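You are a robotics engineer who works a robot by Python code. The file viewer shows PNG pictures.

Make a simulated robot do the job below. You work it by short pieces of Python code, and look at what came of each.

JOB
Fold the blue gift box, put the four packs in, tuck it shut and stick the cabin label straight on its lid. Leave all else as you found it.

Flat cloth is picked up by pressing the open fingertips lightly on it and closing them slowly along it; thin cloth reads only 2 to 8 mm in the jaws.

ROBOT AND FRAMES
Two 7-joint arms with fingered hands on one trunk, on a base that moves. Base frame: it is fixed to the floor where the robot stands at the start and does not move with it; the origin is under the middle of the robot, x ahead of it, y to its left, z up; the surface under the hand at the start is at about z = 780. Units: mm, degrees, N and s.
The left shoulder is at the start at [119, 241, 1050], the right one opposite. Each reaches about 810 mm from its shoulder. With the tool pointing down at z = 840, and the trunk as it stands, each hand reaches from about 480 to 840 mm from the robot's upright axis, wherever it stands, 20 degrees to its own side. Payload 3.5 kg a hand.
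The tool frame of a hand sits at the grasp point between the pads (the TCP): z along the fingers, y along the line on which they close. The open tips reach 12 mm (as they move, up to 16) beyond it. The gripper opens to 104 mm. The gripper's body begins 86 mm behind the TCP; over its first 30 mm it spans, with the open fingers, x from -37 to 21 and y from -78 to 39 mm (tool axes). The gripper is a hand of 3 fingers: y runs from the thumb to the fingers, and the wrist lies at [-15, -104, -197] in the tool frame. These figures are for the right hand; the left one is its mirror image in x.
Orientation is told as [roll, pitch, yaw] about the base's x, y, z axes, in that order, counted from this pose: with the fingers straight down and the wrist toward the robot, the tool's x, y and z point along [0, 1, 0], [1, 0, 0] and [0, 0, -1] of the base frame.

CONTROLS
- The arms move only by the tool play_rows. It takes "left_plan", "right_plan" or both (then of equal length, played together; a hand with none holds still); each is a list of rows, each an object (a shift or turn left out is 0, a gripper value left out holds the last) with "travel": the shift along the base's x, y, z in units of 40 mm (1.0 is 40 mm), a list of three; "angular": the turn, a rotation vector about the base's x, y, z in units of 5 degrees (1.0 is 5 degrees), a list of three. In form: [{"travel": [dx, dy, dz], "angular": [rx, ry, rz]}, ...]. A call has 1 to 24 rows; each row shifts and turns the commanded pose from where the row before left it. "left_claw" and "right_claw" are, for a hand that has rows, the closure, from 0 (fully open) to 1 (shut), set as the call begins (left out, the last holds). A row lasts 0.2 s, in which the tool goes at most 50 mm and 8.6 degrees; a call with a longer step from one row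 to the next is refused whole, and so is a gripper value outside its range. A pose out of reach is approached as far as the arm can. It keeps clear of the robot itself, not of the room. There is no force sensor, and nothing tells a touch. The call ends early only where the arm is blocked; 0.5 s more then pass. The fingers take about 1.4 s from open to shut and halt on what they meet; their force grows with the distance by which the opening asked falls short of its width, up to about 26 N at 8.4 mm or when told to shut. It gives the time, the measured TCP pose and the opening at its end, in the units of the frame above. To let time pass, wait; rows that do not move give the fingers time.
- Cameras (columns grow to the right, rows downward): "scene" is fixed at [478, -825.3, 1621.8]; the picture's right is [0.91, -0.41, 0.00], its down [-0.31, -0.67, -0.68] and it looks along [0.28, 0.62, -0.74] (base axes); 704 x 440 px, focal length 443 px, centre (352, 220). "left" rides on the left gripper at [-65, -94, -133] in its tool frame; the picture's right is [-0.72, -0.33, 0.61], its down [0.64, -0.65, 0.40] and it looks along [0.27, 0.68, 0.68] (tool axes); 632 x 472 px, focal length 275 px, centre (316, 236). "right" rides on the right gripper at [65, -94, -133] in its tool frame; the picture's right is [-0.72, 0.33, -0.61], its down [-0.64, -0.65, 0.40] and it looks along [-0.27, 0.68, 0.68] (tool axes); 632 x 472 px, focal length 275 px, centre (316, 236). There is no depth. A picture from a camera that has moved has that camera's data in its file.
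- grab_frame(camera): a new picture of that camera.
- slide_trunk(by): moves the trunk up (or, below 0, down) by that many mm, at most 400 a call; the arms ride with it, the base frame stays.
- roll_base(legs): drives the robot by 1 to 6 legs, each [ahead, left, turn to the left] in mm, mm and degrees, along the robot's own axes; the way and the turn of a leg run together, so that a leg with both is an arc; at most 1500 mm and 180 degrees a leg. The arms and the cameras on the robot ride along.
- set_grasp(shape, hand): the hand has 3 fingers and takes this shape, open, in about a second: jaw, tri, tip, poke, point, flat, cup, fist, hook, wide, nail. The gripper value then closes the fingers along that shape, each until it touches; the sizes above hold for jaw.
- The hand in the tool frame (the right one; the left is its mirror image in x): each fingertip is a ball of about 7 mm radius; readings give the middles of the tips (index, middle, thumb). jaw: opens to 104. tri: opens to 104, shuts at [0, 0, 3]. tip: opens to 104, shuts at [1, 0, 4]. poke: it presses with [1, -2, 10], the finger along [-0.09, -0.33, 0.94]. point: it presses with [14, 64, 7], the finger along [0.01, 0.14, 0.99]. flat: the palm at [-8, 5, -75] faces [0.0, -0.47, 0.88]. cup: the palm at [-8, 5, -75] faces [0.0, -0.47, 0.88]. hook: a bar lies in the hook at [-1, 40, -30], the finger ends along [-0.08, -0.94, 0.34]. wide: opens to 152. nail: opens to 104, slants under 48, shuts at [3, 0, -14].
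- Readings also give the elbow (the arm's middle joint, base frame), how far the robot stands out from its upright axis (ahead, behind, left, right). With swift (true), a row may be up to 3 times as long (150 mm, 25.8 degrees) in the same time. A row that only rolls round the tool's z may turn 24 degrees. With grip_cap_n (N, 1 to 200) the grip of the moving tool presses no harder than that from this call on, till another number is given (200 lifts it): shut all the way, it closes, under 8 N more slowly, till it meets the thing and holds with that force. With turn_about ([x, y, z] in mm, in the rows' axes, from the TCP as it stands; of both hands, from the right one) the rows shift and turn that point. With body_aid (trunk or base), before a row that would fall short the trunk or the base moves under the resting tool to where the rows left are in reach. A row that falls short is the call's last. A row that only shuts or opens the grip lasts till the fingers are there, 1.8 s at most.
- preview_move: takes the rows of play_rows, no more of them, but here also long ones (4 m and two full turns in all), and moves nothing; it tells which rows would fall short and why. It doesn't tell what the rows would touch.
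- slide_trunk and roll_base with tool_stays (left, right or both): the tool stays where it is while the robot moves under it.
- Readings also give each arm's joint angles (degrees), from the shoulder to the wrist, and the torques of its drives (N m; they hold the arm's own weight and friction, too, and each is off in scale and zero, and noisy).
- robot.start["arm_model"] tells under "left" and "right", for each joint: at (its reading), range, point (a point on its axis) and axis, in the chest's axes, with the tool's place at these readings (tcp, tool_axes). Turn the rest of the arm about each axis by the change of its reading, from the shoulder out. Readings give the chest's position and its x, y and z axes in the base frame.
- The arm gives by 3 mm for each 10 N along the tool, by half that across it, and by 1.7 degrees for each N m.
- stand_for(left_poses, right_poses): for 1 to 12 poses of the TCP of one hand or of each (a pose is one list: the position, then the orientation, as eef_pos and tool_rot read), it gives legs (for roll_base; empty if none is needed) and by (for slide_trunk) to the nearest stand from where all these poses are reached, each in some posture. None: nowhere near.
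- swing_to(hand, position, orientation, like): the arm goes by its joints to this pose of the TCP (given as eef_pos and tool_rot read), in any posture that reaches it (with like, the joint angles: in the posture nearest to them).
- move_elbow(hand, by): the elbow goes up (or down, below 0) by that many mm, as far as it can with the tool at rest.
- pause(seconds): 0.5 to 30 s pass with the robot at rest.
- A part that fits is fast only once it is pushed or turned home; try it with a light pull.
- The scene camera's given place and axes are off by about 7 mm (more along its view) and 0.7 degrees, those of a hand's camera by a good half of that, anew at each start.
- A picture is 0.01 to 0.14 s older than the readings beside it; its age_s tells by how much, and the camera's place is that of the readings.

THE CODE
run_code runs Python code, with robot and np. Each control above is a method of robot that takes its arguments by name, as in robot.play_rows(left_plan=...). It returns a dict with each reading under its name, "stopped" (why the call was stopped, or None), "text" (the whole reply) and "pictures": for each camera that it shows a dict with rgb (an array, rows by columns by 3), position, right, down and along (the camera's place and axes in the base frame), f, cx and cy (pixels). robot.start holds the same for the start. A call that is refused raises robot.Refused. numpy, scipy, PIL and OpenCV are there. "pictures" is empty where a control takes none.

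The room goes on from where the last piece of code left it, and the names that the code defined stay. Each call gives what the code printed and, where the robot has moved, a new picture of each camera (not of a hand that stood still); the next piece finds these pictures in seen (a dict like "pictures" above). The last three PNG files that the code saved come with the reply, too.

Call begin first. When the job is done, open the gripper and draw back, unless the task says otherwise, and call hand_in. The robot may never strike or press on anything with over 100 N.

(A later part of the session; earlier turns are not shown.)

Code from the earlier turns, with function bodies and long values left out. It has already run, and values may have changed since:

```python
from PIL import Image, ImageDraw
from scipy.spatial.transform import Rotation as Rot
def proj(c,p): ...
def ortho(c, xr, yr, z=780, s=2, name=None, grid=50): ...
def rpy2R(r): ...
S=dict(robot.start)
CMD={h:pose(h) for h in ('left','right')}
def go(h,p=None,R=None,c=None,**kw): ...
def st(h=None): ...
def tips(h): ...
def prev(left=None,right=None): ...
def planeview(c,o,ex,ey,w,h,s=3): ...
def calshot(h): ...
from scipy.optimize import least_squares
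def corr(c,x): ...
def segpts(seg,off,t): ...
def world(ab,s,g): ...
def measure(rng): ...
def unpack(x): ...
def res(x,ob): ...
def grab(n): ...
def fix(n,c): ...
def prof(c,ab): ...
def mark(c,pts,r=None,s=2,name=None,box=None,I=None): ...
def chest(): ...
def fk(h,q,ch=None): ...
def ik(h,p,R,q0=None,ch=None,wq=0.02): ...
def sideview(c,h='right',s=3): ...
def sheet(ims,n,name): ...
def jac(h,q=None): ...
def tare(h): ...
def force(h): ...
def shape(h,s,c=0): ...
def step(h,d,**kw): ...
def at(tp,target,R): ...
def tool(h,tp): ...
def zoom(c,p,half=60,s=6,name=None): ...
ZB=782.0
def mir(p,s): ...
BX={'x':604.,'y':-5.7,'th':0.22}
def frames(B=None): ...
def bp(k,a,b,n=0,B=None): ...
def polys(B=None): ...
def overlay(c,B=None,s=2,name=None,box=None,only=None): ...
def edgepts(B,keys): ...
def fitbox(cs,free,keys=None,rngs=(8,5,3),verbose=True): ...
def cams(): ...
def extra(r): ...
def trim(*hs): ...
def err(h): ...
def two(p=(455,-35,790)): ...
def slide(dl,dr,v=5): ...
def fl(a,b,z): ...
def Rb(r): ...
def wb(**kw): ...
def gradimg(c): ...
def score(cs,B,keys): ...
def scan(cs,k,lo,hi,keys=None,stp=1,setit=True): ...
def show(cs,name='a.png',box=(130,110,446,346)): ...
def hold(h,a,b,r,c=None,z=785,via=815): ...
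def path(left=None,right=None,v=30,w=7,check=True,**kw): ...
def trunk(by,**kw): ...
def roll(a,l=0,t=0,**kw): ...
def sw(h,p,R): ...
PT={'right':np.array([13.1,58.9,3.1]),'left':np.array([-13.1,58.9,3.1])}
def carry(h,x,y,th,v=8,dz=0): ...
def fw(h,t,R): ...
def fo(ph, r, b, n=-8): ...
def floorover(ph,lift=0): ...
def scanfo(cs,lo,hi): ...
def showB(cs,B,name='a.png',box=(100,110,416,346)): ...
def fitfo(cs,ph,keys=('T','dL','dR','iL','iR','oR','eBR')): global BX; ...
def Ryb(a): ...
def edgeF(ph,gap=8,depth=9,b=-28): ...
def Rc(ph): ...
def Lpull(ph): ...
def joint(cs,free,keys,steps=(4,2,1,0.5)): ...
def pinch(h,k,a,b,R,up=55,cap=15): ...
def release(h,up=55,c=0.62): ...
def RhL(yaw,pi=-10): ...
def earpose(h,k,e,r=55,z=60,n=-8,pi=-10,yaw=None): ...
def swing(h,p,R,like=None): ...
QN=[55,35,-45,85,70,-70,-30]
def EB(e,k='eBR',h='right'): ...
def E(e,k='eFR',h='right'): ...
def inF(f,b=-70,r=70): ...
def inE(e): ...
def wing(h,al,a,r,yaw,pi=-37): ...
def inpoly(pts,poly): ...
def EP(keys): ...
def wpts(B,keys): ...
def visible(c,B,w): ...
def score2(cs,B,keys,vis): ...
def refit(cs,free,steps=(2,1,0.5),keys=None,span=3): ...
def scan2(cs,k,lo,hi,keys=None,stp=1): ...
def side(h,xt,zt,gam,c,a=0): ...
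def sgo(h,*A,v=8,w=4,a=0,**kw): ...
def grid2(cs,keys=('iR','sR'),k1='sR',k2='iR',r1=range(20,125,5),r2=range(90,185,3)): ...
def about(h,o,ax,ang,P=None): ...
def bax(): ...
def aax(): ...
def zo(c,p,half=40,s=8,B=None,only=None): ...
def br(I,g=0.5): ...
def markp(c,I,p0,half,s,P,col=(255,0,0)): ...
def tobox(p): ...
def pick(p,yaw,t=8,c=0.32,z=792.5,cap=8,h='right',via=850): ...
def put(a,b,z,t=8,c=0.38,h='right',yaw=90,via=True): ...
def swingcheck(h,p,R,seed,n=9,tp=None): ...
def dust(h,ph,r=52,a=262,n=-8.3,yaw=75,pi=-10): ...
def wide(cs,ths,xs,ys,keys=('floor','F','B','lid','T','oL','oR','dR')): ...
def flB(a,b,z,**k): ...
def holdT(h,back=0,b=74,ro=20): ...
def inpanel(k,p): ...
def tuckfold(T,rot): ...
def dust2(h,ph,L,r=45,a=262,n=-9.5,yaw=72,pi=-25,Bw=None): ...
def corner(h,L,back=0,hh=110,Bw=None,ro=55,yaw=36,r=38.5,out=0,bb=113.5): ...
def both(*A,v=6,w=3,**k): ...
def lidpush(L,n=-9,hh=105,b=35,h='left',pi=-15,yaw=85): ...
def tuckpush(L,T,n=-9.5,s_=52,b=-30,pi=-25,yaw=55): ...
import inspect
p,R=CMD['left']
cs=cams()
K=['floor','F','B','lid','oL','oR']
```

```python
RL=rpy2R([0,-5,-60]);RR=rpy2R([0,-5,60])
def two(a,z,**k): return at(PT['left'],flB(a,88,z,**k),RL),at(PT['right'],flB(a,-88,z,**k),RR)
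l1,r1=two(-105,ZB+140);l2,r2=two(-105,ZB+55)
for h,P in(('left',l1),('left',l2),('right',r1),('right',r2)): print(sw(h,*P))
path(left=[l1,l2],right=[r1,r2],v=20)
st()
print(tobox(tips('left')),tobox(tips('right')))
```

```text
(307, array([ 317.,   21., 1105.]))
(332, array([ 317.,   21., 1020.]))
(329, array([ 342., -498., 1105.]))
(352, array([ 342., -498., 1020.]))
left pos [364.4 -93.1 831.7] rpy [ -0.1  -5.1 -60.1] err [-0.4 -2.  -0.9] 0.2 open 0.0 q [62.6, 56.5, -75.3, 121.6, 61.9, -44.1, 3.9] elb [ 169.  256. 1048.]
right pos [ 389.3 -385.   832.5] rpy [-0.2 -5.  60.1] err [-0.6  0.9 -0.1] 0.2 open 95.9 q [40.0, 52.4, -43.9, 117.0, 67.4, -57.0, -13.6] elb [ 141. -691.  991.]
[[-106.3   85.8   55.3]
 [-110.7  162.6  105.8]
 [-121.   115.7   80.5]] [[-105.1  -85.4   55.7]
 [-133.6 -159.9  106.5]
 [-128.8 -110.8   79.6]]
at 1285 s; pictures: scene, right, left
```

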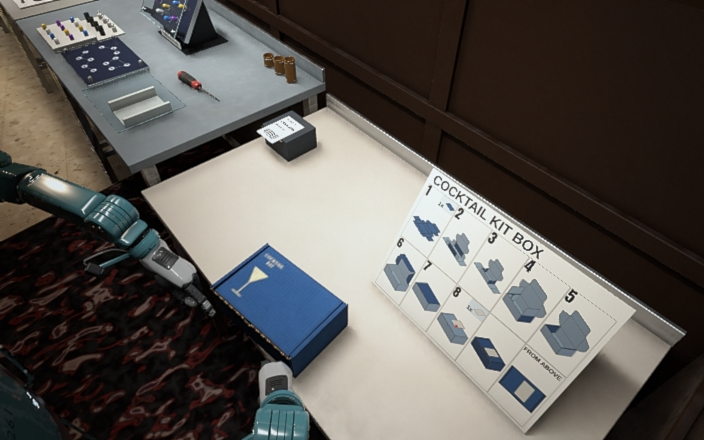

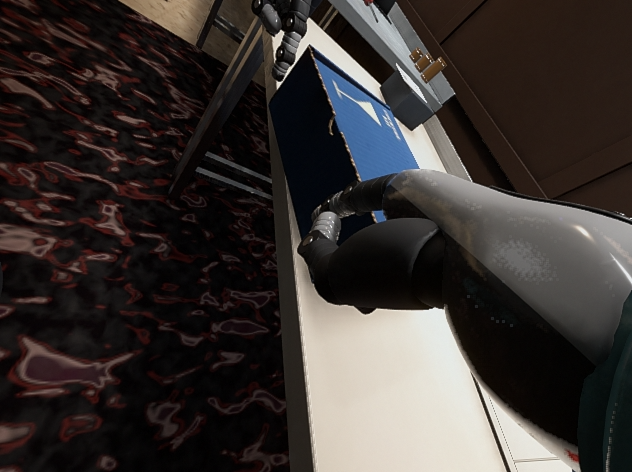

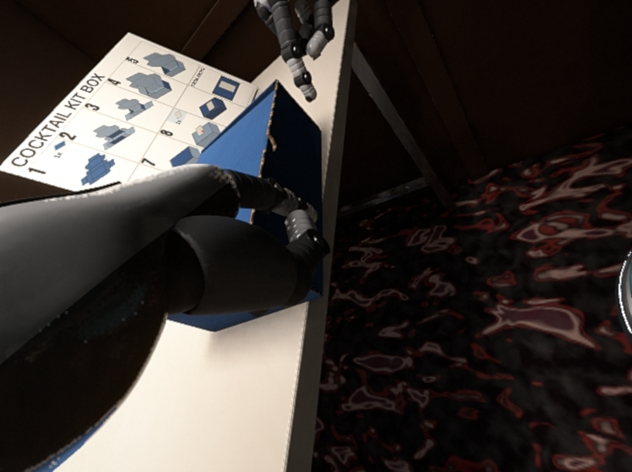

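```python
W=[two(-86,ZB+55),two(-84.5,ZB+55,x=515,y=-223,th=2),two(-84.5,ZB+55,x=540,y=-223,th=0)]
path(left=[w[0] for w in W],right=[w[1] for w in W],v=6)
print(err('left'),err('right'))
BX.update(x=540,y=-223,th=0)
W=[two(-105,ZB+55),two(-110,ZB+150)]
path(left=[w[0] for w in W],right=[w[1] for w in W],v=20)
cs=cams();refit(cs,['x','y','th'],keys=K);showB(cs,BX,'a.png',box=(130,130,446,366))
for yaw in (0,-15,-30):
  for pi in (-50,-65,-75):
    R=rpy2R([0,pi,yaw]);p=np.array([500,-243,890.])
    q,e=ik('left',p,R,QN);print(yaw,pi,q.round(),round(e,1),sw('left',p,R),fk('left',q)[2][3].round())
```

```text
[ 0.1 -1.8 -0.5] [-1.1 -0.2 -0.6]
{'x': 540.0, 'y': -220.0, 'th': 0.0}
0 -50 [ 40.   7. -68.  98. -51. -72.  76.] 0.0 (423, array([ 282., -228.,  937.])) [178.  30. 901.]
0 -65 [ 50.  10. -87.  90. -62. -82.  97.] 0.0 (453, array([ 278., -228.,  879.])) [213.  40. 927.]
0 -75 [ 13. -13. -34.  80.  47.  40. -62.] 0.0 (480, array([ 283., -228.,  841.])) [ 56. -65. 866.]
-15 -50 [  6. -23. -18. 105. -11. -21. -12.] 0.1 (401, array([ 294., -172.,  937.])) [  26. -110.  880.]
-15 -65 [  7. -13. -23.  96.  46.   7. -61.] 0.0 (432, array([ 289., -171.,  879.])) [ 30. -65. 864.]
-15 -75 [ 16.  -1. -38.  87.  49.  29. -50.] 0.0 (461, array([ 294., -172.,  841.])) [ 70.  -5. 858.]
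-30 -50 [ 13.  -9. -19. 105.  22. -28. -28.] 0.0 (399, array([ 319., -121.,  937.])) [ 61. -41. 861.]
-30 -65 [ 17.   5. -32.  96.  54.   3. -47.] 0.0 (430, array([ 315., -119.,  879.])) [ 76.  27. 859.]
-30 -75 [ 25.  13. -47.  87.  50.  27. -32.] 0.0 (459, array([ 319., -121.,  841.])) [113.  65. 873.]
at 1290 s; pictures: scene, right, left, a.png
```

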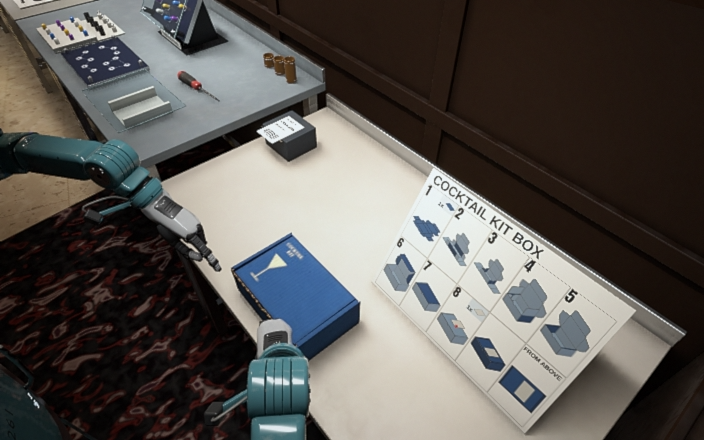

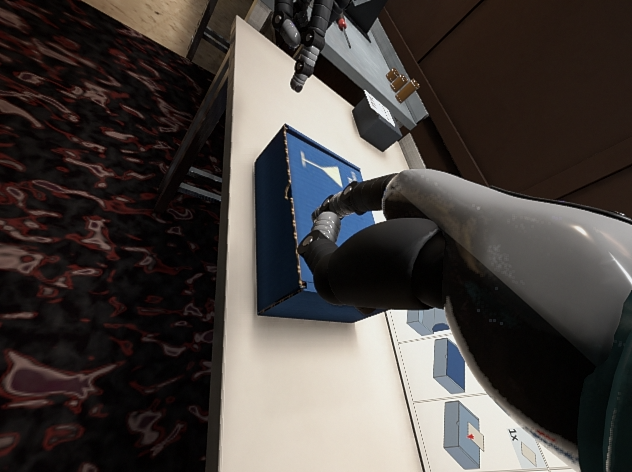

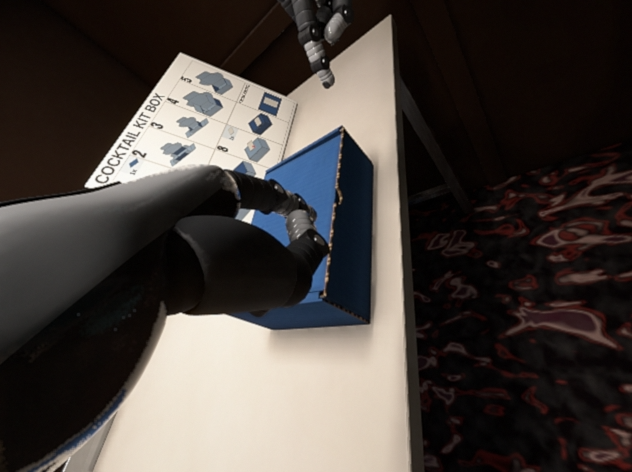

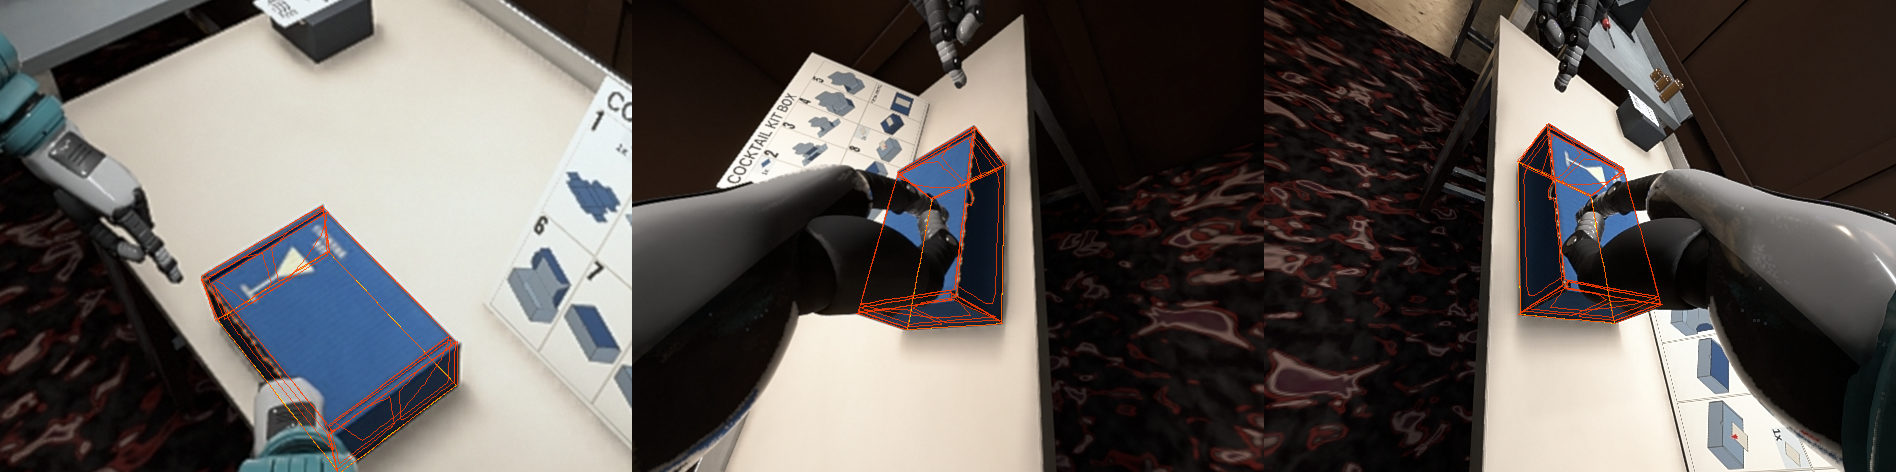

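```python
cu=np.array([150,0,261.]);cu/=np.linalg.norm(cu);cn=np.array([-cu[2],0,cu[0]])
def cardpt(v,s): return np.array([700,v,780.])+cu*s
planeview(cs[0],cardpt(-260,320),[0,-1,0],-cu,470,340,s=2).save('a.png')
def camat(h,p,R):
    sg=1 if h=='right' else -1
    ax={'right':([-0.72,0.33,-0.61],[-0.64,-0.65,0.40],[-0.27,0.68,0.68]),'left':([-0.72,-0.33,0.61],[0.64,-0.65,0.40],[0.27,0.68,0.68])}[h]
    return dict(position=np.array(p)+R@[65*sg,-94,-133],right=R@ax[0],down=R@ax[1],along=R@ax[2],f=275,cx=316,cy=236)
for rpy,p in [([0,-25,60],[640,-520,850]),([0,-15,50],[650,-540,840]),([0,-25,45],[650,-560,850]),([0,-40,50],[670,-540,880])]:
    R=rpy2R(rpy);c=camat('right',p,R);t=cardpt(-660,60)
    tp=np.array(p)+R@PT['right']
    print(rpy,c['position'].round(),np.linalg.norm(t-c['position']).round(),proj(c,t).round(),sw('right',p,R),'tipdist',((tp-cardpt(0,0))@cn).round(),ik('right',np.array(p,float),R)[0].round(),fk('right',ik('right',np.array(p,float),R)[0])[2][3].round())
```

```text
[0, -25, 60] [ 513. -610.  931.] 244.0 [478. 554.] (610, array([ 564., -681.,  985.])) tipdist 85.0 [ 76.  23. -23.  11.  94. -70. -95.] [ 290. -571. 1069.]
[0, -15, 50] [ 520. -594.  944.] 247.0 [445. 463.] (600, array([ 564., -666., 1003.])) tipdist 56.0 [ 79.  23. -28.  12.  88. -63. -84.] [ 294. -565. 1077.]
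[0, -25, 45] [ 504. -614.  931.] 251.0 [420. 419.] (590, array([ 535., -696.,  985.])) tipdist 64.0 [ 75.  26. -21.  12.  94. -62. -89.] [ 284. -584. 1066.]
[0, -40, 50] [ 519. -619.  921.] 233.0 [421. 515.] (613, array([ 549., -708.,  964.])) tipdist 77.0 [  74.   25.  -13.   11.  103.  -65. -100.] [ 282. -582. 1060.]
at 1290 s; pictures: a.png
```

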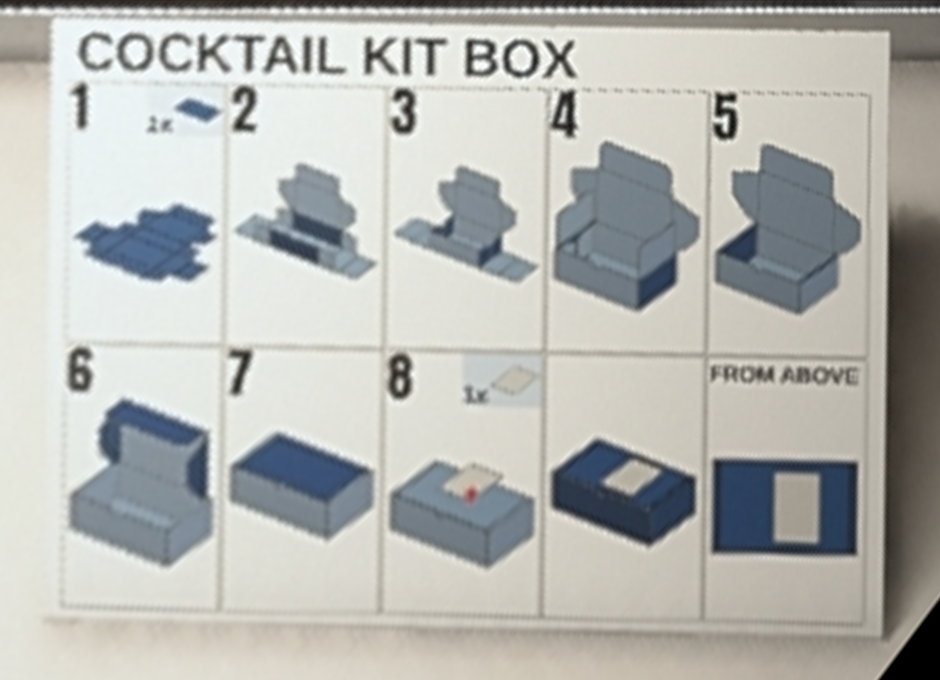

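```python
path(left=[(np.array([400,20,950.]),rpy2R([0,-25,-20]))],right=[(np.array([370,-430,960.]),rpy2R([0,-25,30]))],v=30)
shape('left','jaw',0.5)
roll(0,230,0)
roll(120,0,0)
st()
for rpy,p in [([0,-10,0],[740,120,950]),([0,-10,0],[780,140,960]),([0,0,-20],[720,280,980]),([0,-30,0],[760,250,1000]),([0,-30,0],[800,280,980])]:
    R=rpy2R(rpy);c=camat('left',p,R);t=np.array([[770,225,855],[770,300,855],[885,225,855],[885,300,855.]])
    print(rpy,c['position'].round(),np.linalg.norm(t.mean(0)-c['position']).round(),proj(c,t).round().tolist(),sw('left',p,R))
```

```text
PREVIEW: ['right hand would fall short: row 1 (row 1: joint 4 at its end (1 is at the shoulder); short by 8.0 mm and 3.0 degrees; the last pose is in reach with the trunk moved by 50.0 mm; with body_aid the robot looks for a place from which the rows are in reach)', 'left fingertips at the last pose, as now bent (base frame): [[443.0, -124.0, 976.0], [358.0, -93.0, 998.0], [403.0, -123.0, 987.0]]']
Traceback (most recent call last):
  File "code208", line 1, in <module>
    path(left=[(np.array([400,20,950.]),rpy2R([0,-25,-20]))],right=[(np.array([370,-430,960.]),rpy2R([0,-25,30]))],v=30)
    ~~~~^^^^^^^^^^^^^^^^^^^^^^^^^^^^^^^^^^^^^^^^^^^^^^^^^^^^^^^^^^^^^^^^^^^^^^^^^^^^^^^^^^^^^^^^^^^^^^^^^^^^^^^^^^^^^^^^
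  File "code43", line 10, in path
    print('PREVIEW:',t.split('\n')[0:2]); raise RuntimeError('not moved')
                                          ^^^^^^^^^^^^^^^^^^^^^^^^^^^^^^^
RuntimeError: not moved
at 1290 s; pictures: scene
```

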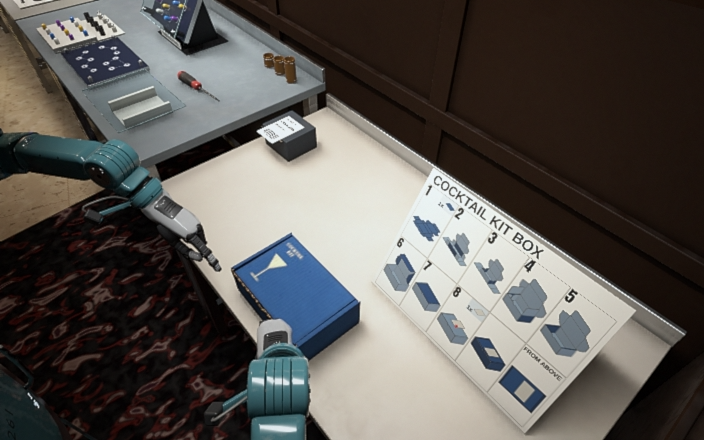

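```python
path(left=[(np.array([460,20,950.]),rpy2R([0,-25,-20]))],right=[(np.array([420,-430,940.]),rpy2R([0,-25,40]))],v=30)
shape('left','jaw',0.5)
roll(0,230,0)
roll(120,0,0)
st()
for rpy,p in [([0,-10,0],[740,120,950]),([0,-10,0],[780,140,960]),([0,0,-20],[720,280,980]),([0,-30,0],[760,250,1000]),([0,-30,0],[800,280,980])]:
    R=rpy2R(rpy);c=camat('left',p,R);t=np.array([[770,225,855],[770,300,855],[885,225,855],[885,300,855.]])
    print(rpy,c['position'].round(),np.linalg.norm(t.mean(0)-c['position']).round(),proj(c,t).round().tolist(),sw('left',p,R))
```

```text
base [-66.   5.   0.] 0.2 chest [  -5.    5. 1160.]
 base [54.  7.  0.] 0.3 chest [ 115.    6. 1160.]
left pos [577.8 248.4 949.3] rpy [  0.2 -25.  -20.3] err [0. 0. 0.] 0.0 open 51.3 q [56.8, 72.7, -58.3, 129.1, 29.5, -41.7, 53.5] elb [ 226.  530. 1091.]
right pos [ 539.4 -201.6  938.4] rpy [ -0.  -24.8  39.6] err [0. 0. 0.] 0.0 open 95.9 q [26.6, 67.4, -25.1, 129.3, 59.2, -37.3, 11.1] elb [ 200. -507. 1043.]
[0, -10, 0] [ 624.   55. 1065.] 358.0 [[300.0, 367.0], [251.0, 403.0], [285.0, 286.0], [248.0, 317.0]] (484, array([ 603.,  135., 1126.]))
[0, -10, 0] [ 664.   75. 1075.] 332.0 [[331.0, 401.0], [274.0, 438.0], [306.0, 303.0], [265.0, 336.0]] (519, array([ 643.,  155., 1136.]))
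[0, 0, -20] [ 609.  251. 1113.] 338.0 [[394.0, 254.0], [354.0, 311.0], [330.0, 217.0], [299.0, 262.0]] (502, array([ 627.,  330., 1177.]))
[0, -30, 0] [ 612.  185. 1068.] 313.0 [[475.0, 382.0], [397.0, 426.0], [424.0, 296.0], [373.0, 332.0]] (441, array([ 571.,  265., 1119.]))
[0, -30, 0] [ 652.  215. 1048.] 265.0 [[537.0, 396.0], [430.0, 451.0], [451.0, 289.0], [390.0, 331.0]] (484, array([ 611.,  295., 1099.]))
at 1299 s; pictures: scene, right, left
```

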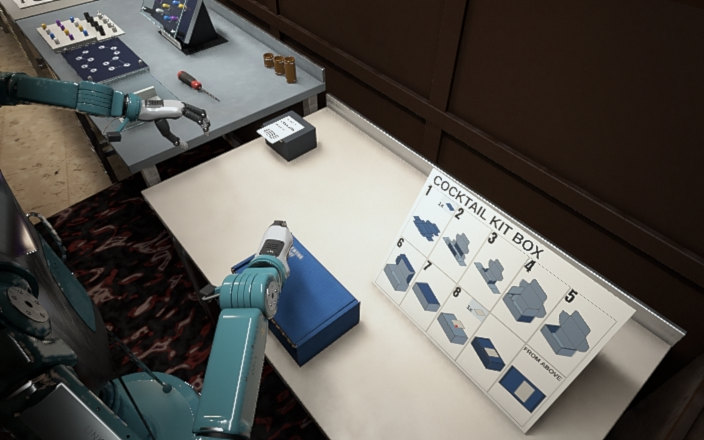

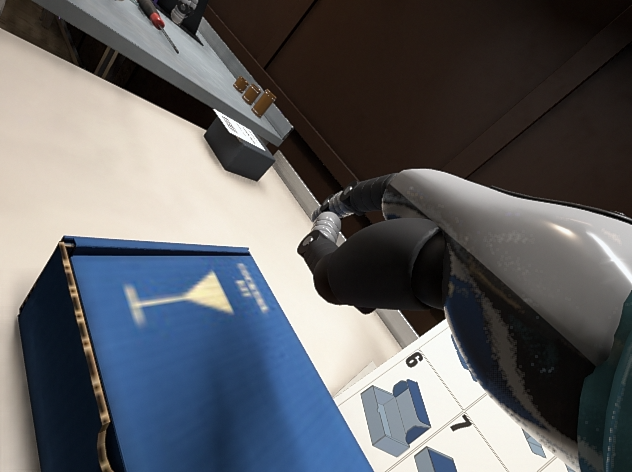

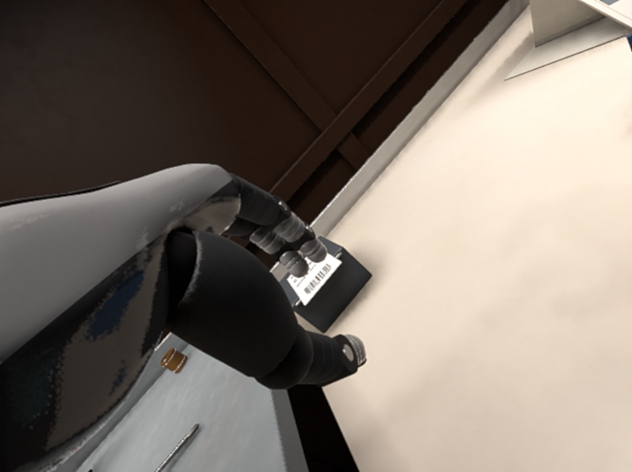

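```python
go('left',[760,280,960],rpy2R([0,-25,-10]),c=0.9)
go('left',[825,285,945],rpy2R([0,-25,-10]))
st('left')
L1=grab('left');SC=grab('scene');R1=grab('right')
Image.fromarray(L1['rgb']).resize((1264,944),Image.LANCZOS).save('a.png')
sheet([ortho(c,(740,940),(170,350),z=855,s=3,grid=20) for c in (L1,SC,R1)],3,'b.png')
```

```text
left pos [824.3 285.5 946.3] rpy [ -0.1 -24.9 -10.1] err [-0.7  0.5  1.3] 0.2 open 9.2 q [78.4, 35.0, -63.3, 59.7, 52.4, -32.6, 18.0] elb [ 383.  401. 1078.]
at 1303 s; pictures: scene, left, a.png, b.png
```

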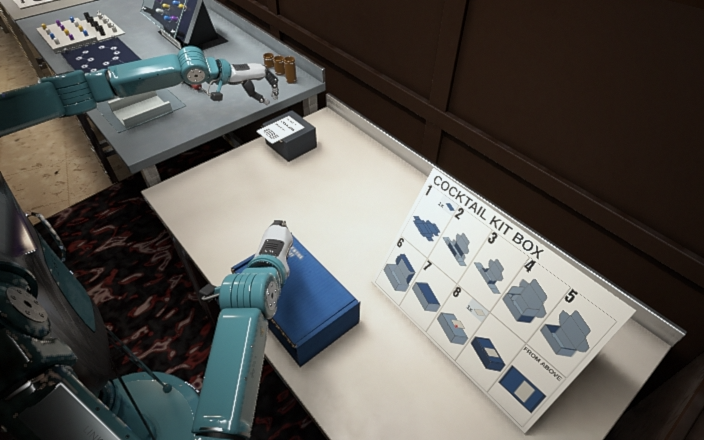

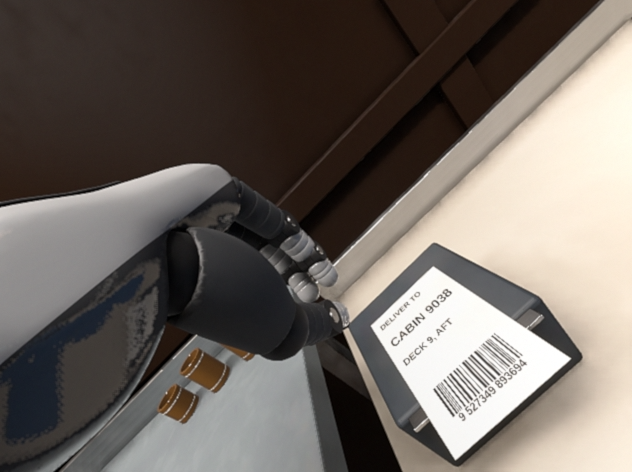

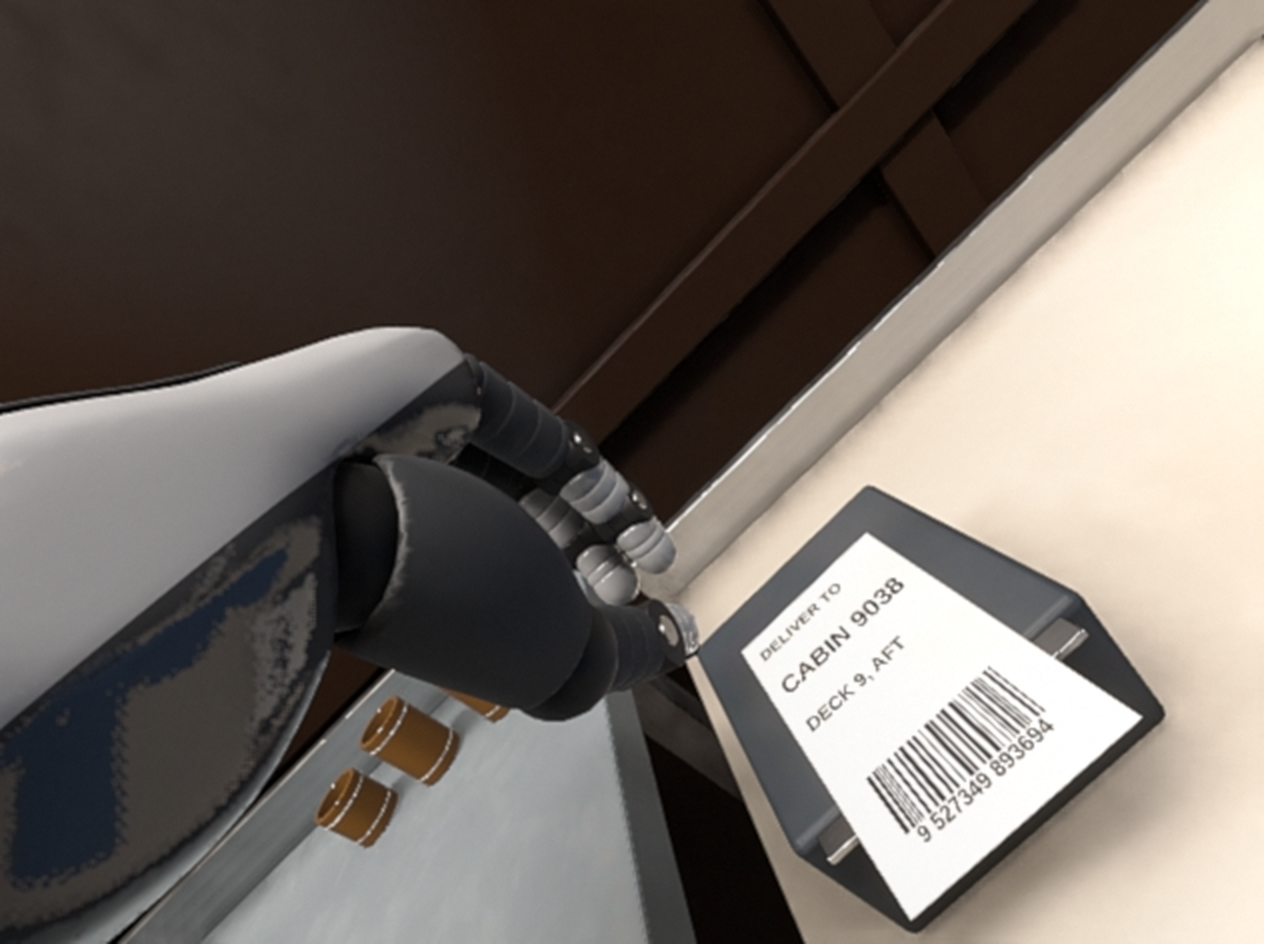

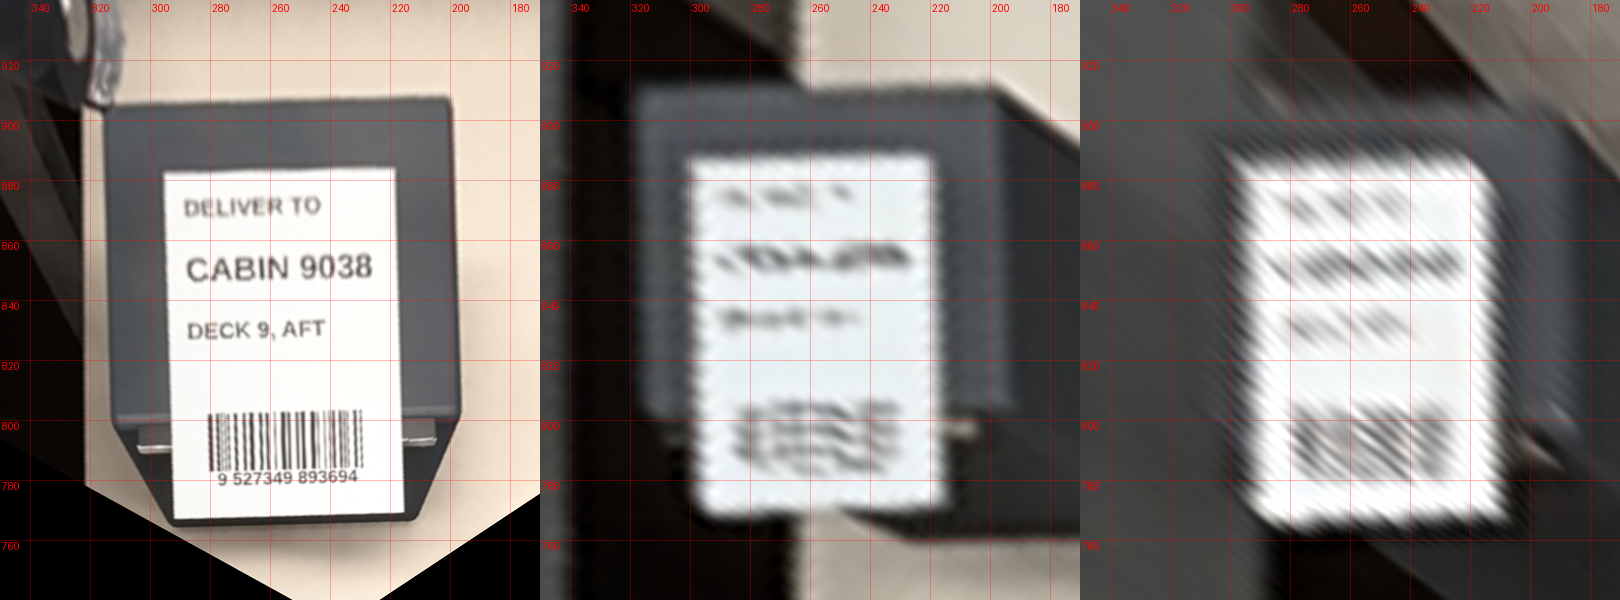

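```python
def RBp(pitch=0,yaw=0,roll_=0):
    R=np.array([[0,-1,0],[0,0,-1],[1,0,0.]]).T
    return Rot.from_euler('z',yaw,degrees=True).as_matrix()@Rot.from_euler('y',pitch,degrees=True).as_matrix()@Rot.from_euler('x',roll_,degrees=True).as_matrix()@R
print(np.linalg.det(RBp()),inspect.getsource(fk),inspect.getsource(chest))
ch0=chest()
for nm,p,R,dch in [('pick',[777,254,855],RBp(0,1.6),[0,0,0]),('pre',[700,254,900],RBp(0,1.6),[0,0,0]),('place',[495,-240,895],RBp(17,0),[-120,-230,0]),('place2',[495,-100,895],RBp(17,0),[-120,-230,0])]:
    ch=(ch0[0]+dch,ch0[1])
    for seed in ([55,35,-45,85,70,-40,-150],[55,35,-45,85,70,-40,160],[40,10,-20,85,-60,-30,-60],[40,10,-20,85,-100,30,0],[40,10,-20,85,100,30,100]):
        q,e=ik('left',np.array(p,float),R,seed,ch);J=fk('left',q,ch)[2]
        print(nm,q.round(),round(e,1),'el',J[3].round(),'wr',J[5].round())
```

```text
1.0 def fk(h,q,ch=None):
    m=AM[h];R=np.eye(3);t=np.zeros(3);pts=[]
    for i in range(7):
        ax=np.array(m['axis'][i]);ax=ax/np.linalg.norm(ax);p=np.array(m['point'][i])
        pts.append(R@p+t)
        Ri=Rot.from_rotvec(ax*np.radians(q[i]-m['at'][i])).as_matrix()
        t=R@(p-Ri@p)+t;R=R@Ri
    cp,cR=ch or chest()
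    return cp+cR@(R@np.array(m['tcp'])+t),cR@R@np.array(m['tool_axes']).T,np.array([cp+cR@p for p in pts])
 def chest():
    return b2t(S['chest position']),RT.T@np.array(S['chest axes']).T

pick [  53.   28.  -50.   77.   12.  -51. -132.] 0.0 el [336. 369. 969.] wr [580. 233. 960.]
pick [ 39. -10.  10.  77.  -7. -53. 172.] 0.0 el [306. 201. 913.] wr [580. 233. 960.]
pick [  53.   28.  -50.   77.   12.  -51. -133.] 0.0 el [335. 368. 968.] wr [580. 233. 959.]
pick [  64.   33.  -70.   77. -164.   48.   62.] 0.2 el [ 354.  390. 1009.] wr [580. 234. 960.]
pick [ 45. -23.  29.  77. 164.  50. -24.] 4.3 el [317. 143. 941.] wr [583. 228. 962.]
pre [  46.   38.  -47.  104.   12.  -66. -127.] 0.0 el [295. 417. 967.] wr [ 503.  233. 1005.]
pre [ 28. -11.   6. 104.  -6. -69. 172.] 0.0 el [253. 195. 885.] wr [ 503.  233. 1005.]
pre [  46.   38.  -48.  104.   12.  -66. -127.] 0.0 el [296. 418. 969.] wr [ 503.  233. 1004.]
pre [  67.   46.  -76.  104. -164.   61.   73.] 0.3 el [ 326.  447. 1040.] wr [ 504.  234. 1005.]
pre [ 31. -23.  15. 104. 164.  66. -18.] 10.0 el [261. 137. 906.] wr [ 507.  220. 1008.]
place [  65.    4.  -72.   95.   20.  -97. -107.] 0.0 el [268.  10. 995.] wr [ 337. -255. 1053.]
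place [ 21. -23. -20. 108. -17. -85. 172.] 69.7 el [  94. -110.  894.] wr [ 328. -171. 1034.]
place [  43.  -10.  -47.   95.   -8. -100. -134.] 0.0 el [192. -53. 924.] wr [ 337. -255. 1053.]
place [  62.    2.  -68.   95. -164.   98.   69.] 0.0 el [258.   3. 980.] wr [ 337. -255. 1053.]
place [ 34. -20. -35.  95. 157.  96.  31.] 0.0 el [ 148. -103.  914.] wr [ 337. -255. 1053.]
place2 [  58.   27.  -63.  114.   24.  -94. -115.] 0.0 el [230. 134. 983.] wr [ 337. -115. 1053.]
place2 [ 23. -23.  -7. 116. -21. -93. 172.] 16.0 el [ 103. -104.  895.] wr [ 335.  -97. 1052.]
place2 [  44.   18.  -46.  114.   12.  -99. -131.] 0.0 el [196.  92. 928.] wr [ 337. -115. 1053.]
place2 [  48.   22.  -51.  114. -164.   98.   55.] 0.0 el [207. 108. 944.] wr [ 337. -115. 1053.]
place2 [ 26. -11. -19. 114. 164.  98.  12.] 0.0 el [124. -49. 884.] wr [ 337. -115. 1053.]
at 1303 s; pictures: none, as the robot has not moved
```

```python
go('left',[700,240,960],rpy2R([0,-25,-5]))
qB=swingcheck('left',np.array([690,254,930.]),RBp(0,1.6),[46,38,-47,104,12,-66,-127],tp=np.zeros(3))
print(S['left_joint angles'])
```

```text
target [  47.   40.  -46.  110.   14.  -71. -128.] 0.0
[699. 239. 960.] tip [699. 239. 960.] wr [ 522.  269. 1094.] el [ 321.  459. 1050.] cam [ 552.  186. 1041.]
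[694. 250. 946.] tip [694. 250. 946.] wr [ 519.  264. 1086.] el [ 320.  455. 1041.] cam [ 537.  200. 1007.]
[690. 262. 938.] tip [690. 262. 938.] wr [ 516.  259. 1078.] el [ 318.  451. 1032.] cam [525. 223. 982.]
[689. 271. 934.] tip [689. 271. 934.] wr [ 513.  254. 1071.] el [ 316.  447. 1022.] cam [518. 251. 968.]
[689. 277. 933.] tip [689. 277. 933.] wr [ 509.  249. 1063.] el [ 313.  442. 1013.] cam [517. 279. 965.]
[690. 279. 934.] tip [690. 279. 934.] wr [ 506.  245. 1056.] el [ 310.  438. 1004.] cam [521. 303. 972.]
[692. 275. 936.] tip [692. 275. 936.] wr [ 502.  241. 1049.] el [307. 434. 994.] cam [530. 318. 987.]
[692. 266. 935.] tip [692. 266. 935.] wr [ 498.  237. 1041.] el [303. 430. 985.] cam [ 542.  323. 1006.]
[690. 254. 930.] tip [690. 254. 930.] wr [ 493.  233. 1035.] el [298. 425. 976.] cam [ 555.  315. 1024.]
[66.0, 48.8, -57.7, 106.1, 23.9, -57.5, 54.1]
at 1304 s; pictures: scene, left
```

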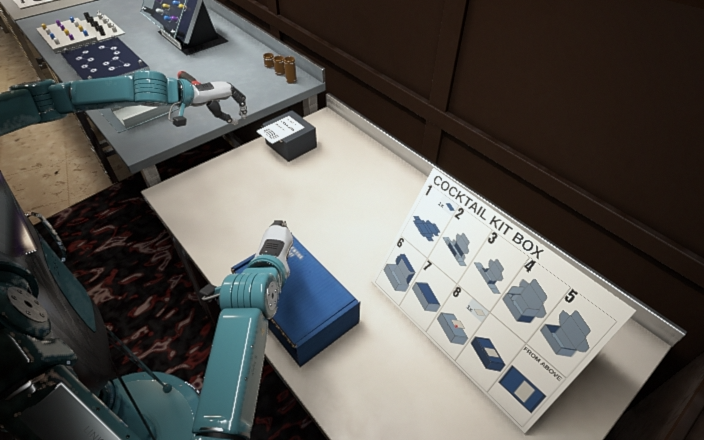

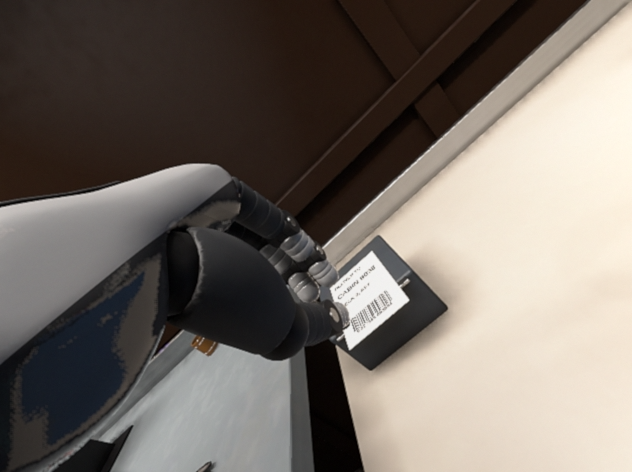

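```python
L2=grab('left')
swing('left',np.array([690,254,930.]),RBp(0,1.6),qB)
go('left',[715,250,875],RBp(0,1.6),c=0.7)
st('left');print(tips('left'))
L3=grab('left')
Image.fromarray(L3['rgb']).resize((1264,944),Image.LANCZOS).save('a.png')
sheet([ortho(c,(740,940),(170,350),z=855,s=3,grid=20) for c in (L1,L2,L3)],3,'b.png')
```

```text
code213:2: UserWarning: Gimbal lock detected. Setting third angle to zero since it is not possible to uniquely determine all angles.
  swing('left',np.array([690,254,930.]),RBp(0,1.6),qB)

left pos [689.6 254.7 929.6] rpy [-65.   89.9 116.5] err [-0.4  0.7 -0.4] 0.1 open 9.2 q [48.6, 40.9, -47.7, 110.0, 14.7, -70.7, -126.2] elb [302. 427. 981.]
left pos [715.8 251.  874.4] rpy [135.   89.9 -43.2] err [ 0.8  1.  -0.6] 0.2 open 29.6 q [47.3, 36.3, -50.5, 97.9, 9.8, -61.0, -125.4] elb [304. 408. 966.]
[[719.11962949 256.51976383 853.09768759]
 [720.04575957 239.83890852 851.7187934 ]
 [717.82665469 251.33188268 897.90230906]]
at 1309 s; pictures: scene, left, a.png, b.png
```

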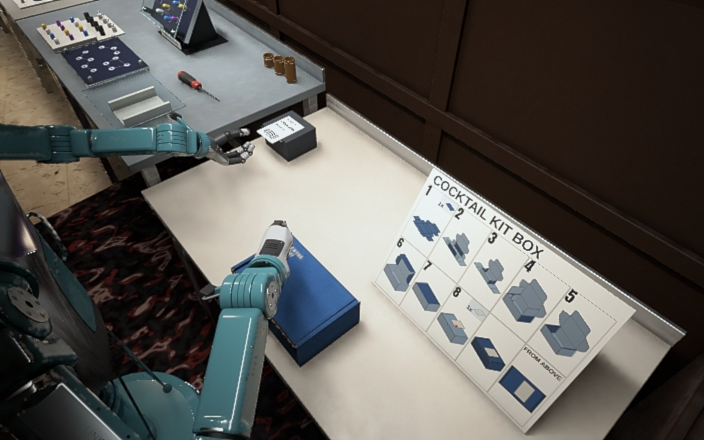

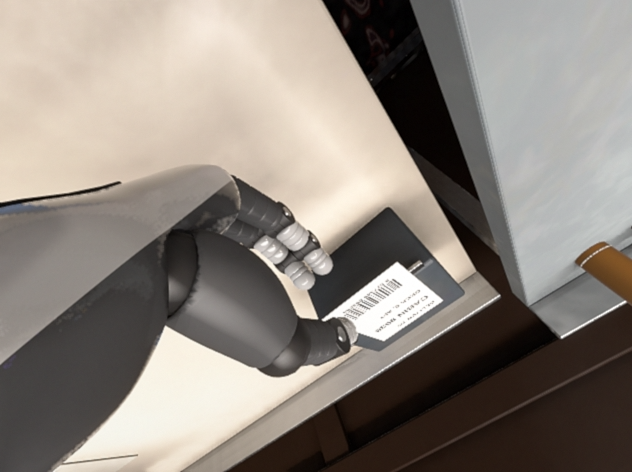

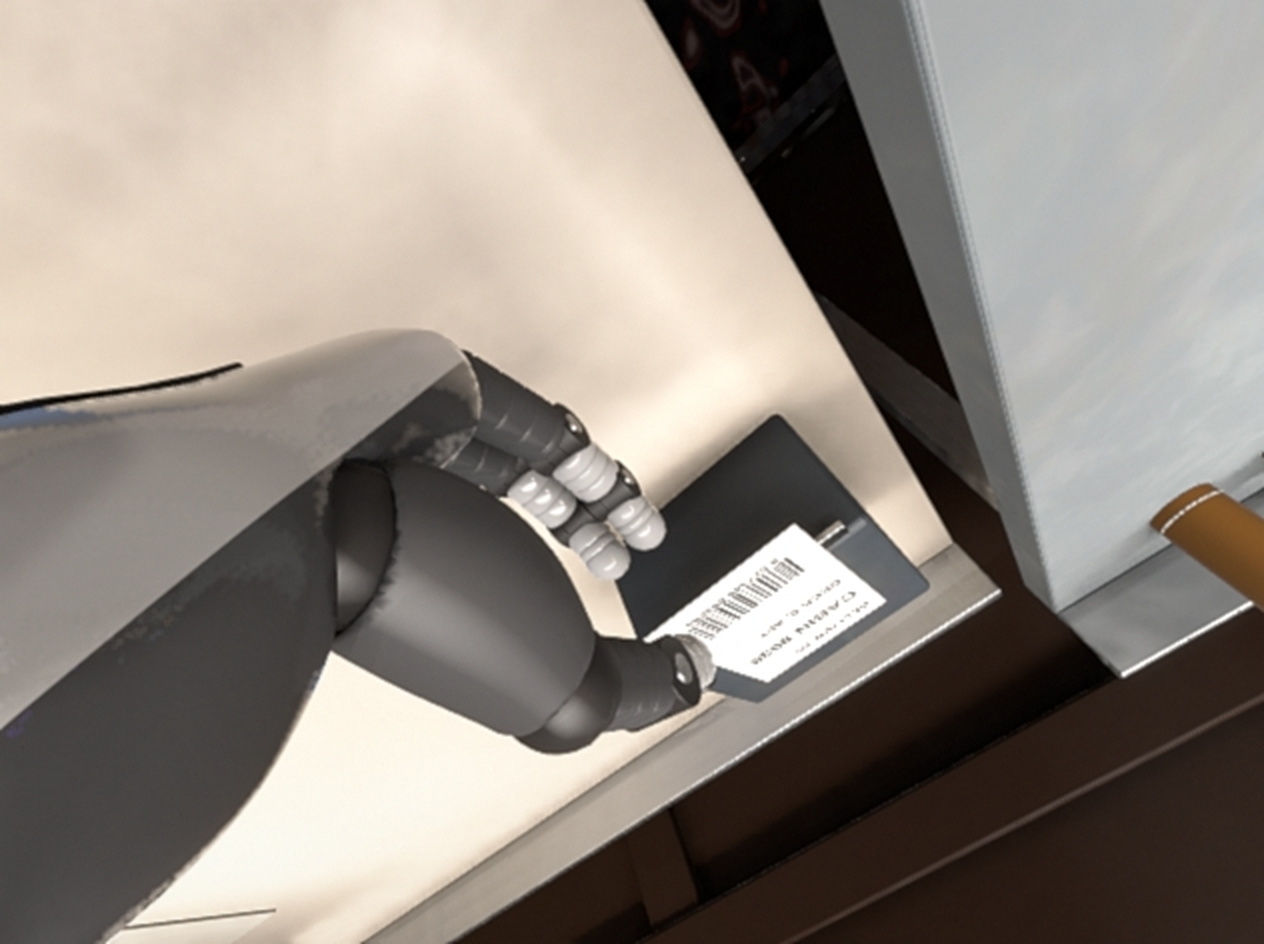

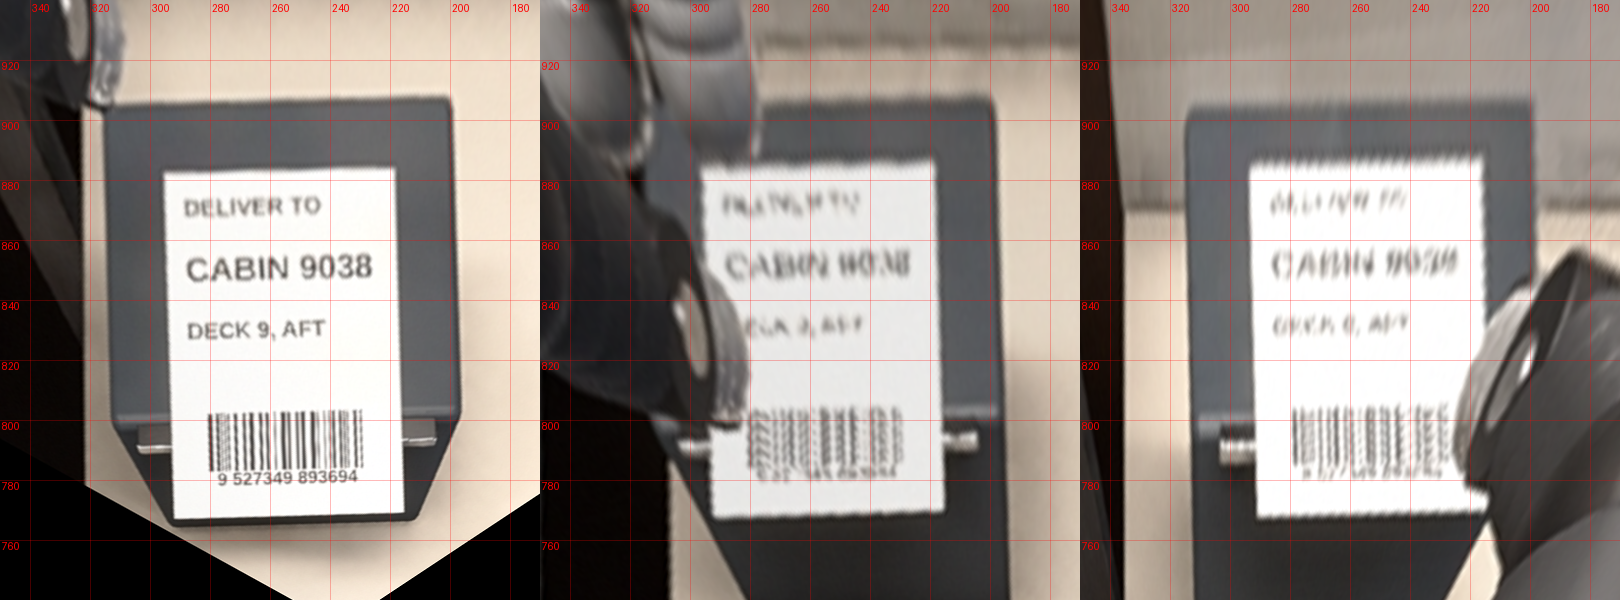

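```python
from scipy.ndimage import map_coordinates
LW,LH=76.5,115.5
def labR(x): return Rot.from_euler('ZYX',[x[3],x[4],x[5]],degrees=True).as_matrix()
def labC(x,W=None,H=None):
    W=W or LW;H=H or LH
    return np.array(x[:3])+np.array([[-H/2,W/2,0],[H/2,W/2,0],[H/2,-W/2,0],[-H/2,-W/2,0]])@labR(x).T
def labedges(c,C,rng=5,n=16,thr=35,dark=None):
    g=np.asarray(c['rgb']).astype(float).min(2);q=proj(c,C);cen=q.mean(0);out=[]
    for i in range(4):
        a,b=C[i],C[(i+1)%4];d=q[(i+1)%4]-q[i];d/=np.linalg.norm(d);nn=np.array([-d[1],d[0]])
        if nn@((q[i]+q[(i+1)%4])/2-cen)<0: nn=-nn
        for t in np.linspace(0.06,0.94,n):
            m=proj(c,a+(b-a)*t);s=np.arange(-rng-2,rng+2.01,0.25);P=m+s[:,None]*nn
            if P.min()<1 or P[:,0].max()>g.shape[1]-2 or P[:,1].max()>g.shape[0]-2: continue
            v=np.mean([map_coordinates(g,[P[:,1]-0.5+k*d[1],P[:,0]-0.5+k*d[0]],order=1) for k in(-1,0,1)],0)
            gr=v[:-8]-v[8:];j=int(np.argmax(gr))
            if gr[j]<thr or j==0 or j==len(gr)-1: continue
            lo,hi=max(j-4,0),min(j+5,len(gr));w=np.clip(gr[lo:hi]-0.5*gr[j],0,None)
            out.append((i,m+nn*((s[4:-4][lo:hi]*w).sum()/w.sum())))
    return out
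def labfit(cs,x0,free=(0,1,2,3,4,5),size=False,rngs=(6,3,2),**k):
    x=np.array(list(x0)+[LW,LH],float);fr=list(free)+([6,7] if size else [])
    for rng in rngs:
        E=[labedges(c,labC(x,x[6],x[7]),rng,**k) for c in cs]
        def f(y):
            z=x.copy();z[fr]=y;C=labC(z,z[6],z[7]);r=[]
            for c,e in zip(cs,E):
                q=proj(c,C)
                for i,m in e:
                    d=q[(i+1)%4]-q[i];d/=np.linalg.norm(d);r.append(d[0]*(m-q[i])[1]-d[1]*(m-q[i])[0])
            return np.array(r)
        s=least_squares(f,x[fr],loss='cauchy',f_scale=0.5);x[fr]=s.x
    print('fit',x.round(2),'med res',np.median(np.abs(s.fun)).round(2),[len(e) for e in E])
    return x
def labshow(c,x,half=110,s=4):
    C=labC(x);q=proj(c,C);m=proj(c,np.array(x[:3]));x0=int(m[0]-half);y0=int(m[1]-half)
    I=Image.fromarray(c['rgb']).crop((x0,y0,x0+2*half,y0+2*half)).resize((2*half*s,2*half*s),Image.LANCZOS)
    D=ImageDraw.Draw(I);P=[tuple((p-[x0,y0])*s) for p in q];D.line(P+P[:1],fill=(255,0,0),width=1);return I
X=labfit([L1,L2,L3],[826,255.5,855,1.6,0,0],size=True)
X1=labfit([L1,L3],[826,255.5,855,1.6,0,0],size=True)
sheet([labshow(c,X,130,2) for c in (L1,L2,L3)],3,'a.png')
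print(labC(X,X[6],X[7]).round(1))
```

```text
fit [ 8.2446e+02  2.5516e+02  8.5627e+02  1.6300e+00 -6.7000e-01  2.2000e-01
  7.6170e+01  1.1321e+02] med res 0.21 [64, 64, 59]
fit [ 8.2438e+02  2.5519e+02  8.5629e+02  1.6500e+00 -7.0000e-01  2.2000e-01
  7.6020e+01  1.1307e+02] med res 0.16 [64, 59]
[[766.8 291.6 855.8]
 [880.  294.8 857.1]
 [882.1 218.7 856.8]
 [769.  215.5 855.5]]
at 1309 s; pictures: a.png
```

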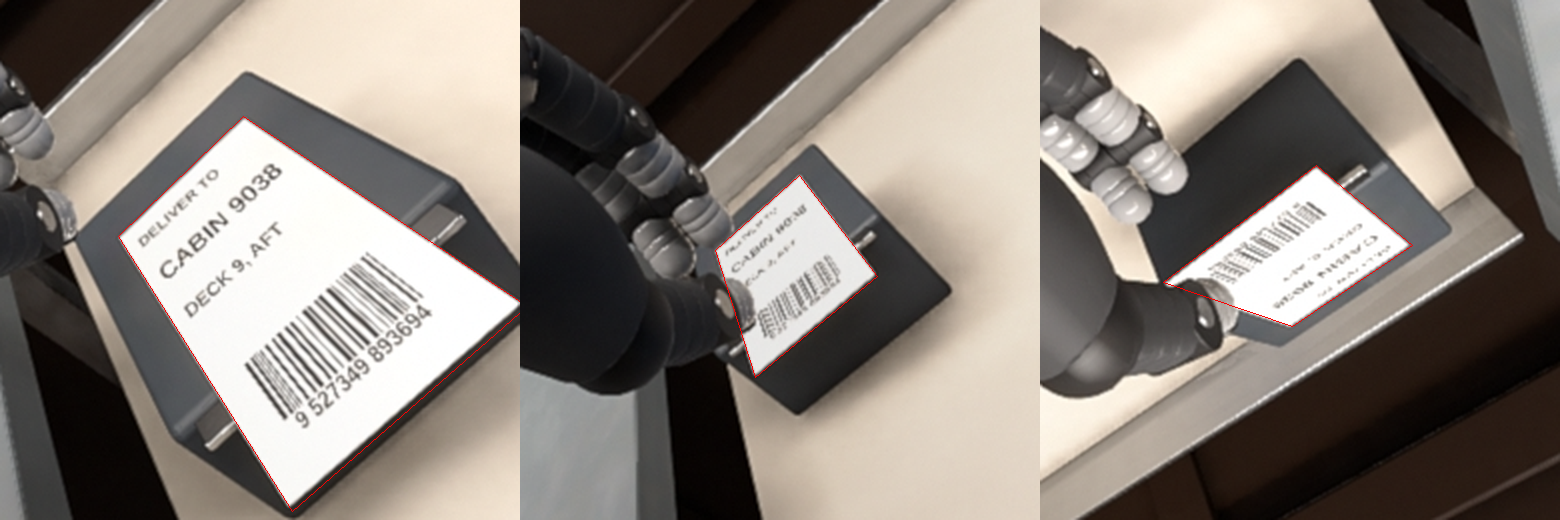

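```python
np.set_printoptions(suppress=True)
LW,LH=76,114
X0=X[:6].copy()
RP=RBp(0,1.63);PC=np.array([0,-1.5,3.5])
def lp(a,b=0,n=0,x=None): x=X0 if x is None else x; return np.array(x[:3])+labR(x)@[a,b,n]
go('left',*at(PC,lp(-57-25,0,0),RP),c=0.75)
go('left',*at(PC,lp(-57+12,0,0),RP),v=6)
print(err('left'),tips('left').round(1),lp(-45))
L4=grab('left');SC=grab('scene');R1=grab('right')
sheet([zoom(L4,lp(-45),90,4),zoom(R1,lp(-45),45,8),zoom(SC,lp(-45),45,8)],3,'a.png')
```

```text
[ 0.2 -0.3 -0.1] [[780.2 260.1 834.2]
 [780.6 243.3 834.2]
 [779.4 253.9 875.6]] [779.47999976 253.88446066 855.74918595]
at 1311 s; pictures: scene, left
```

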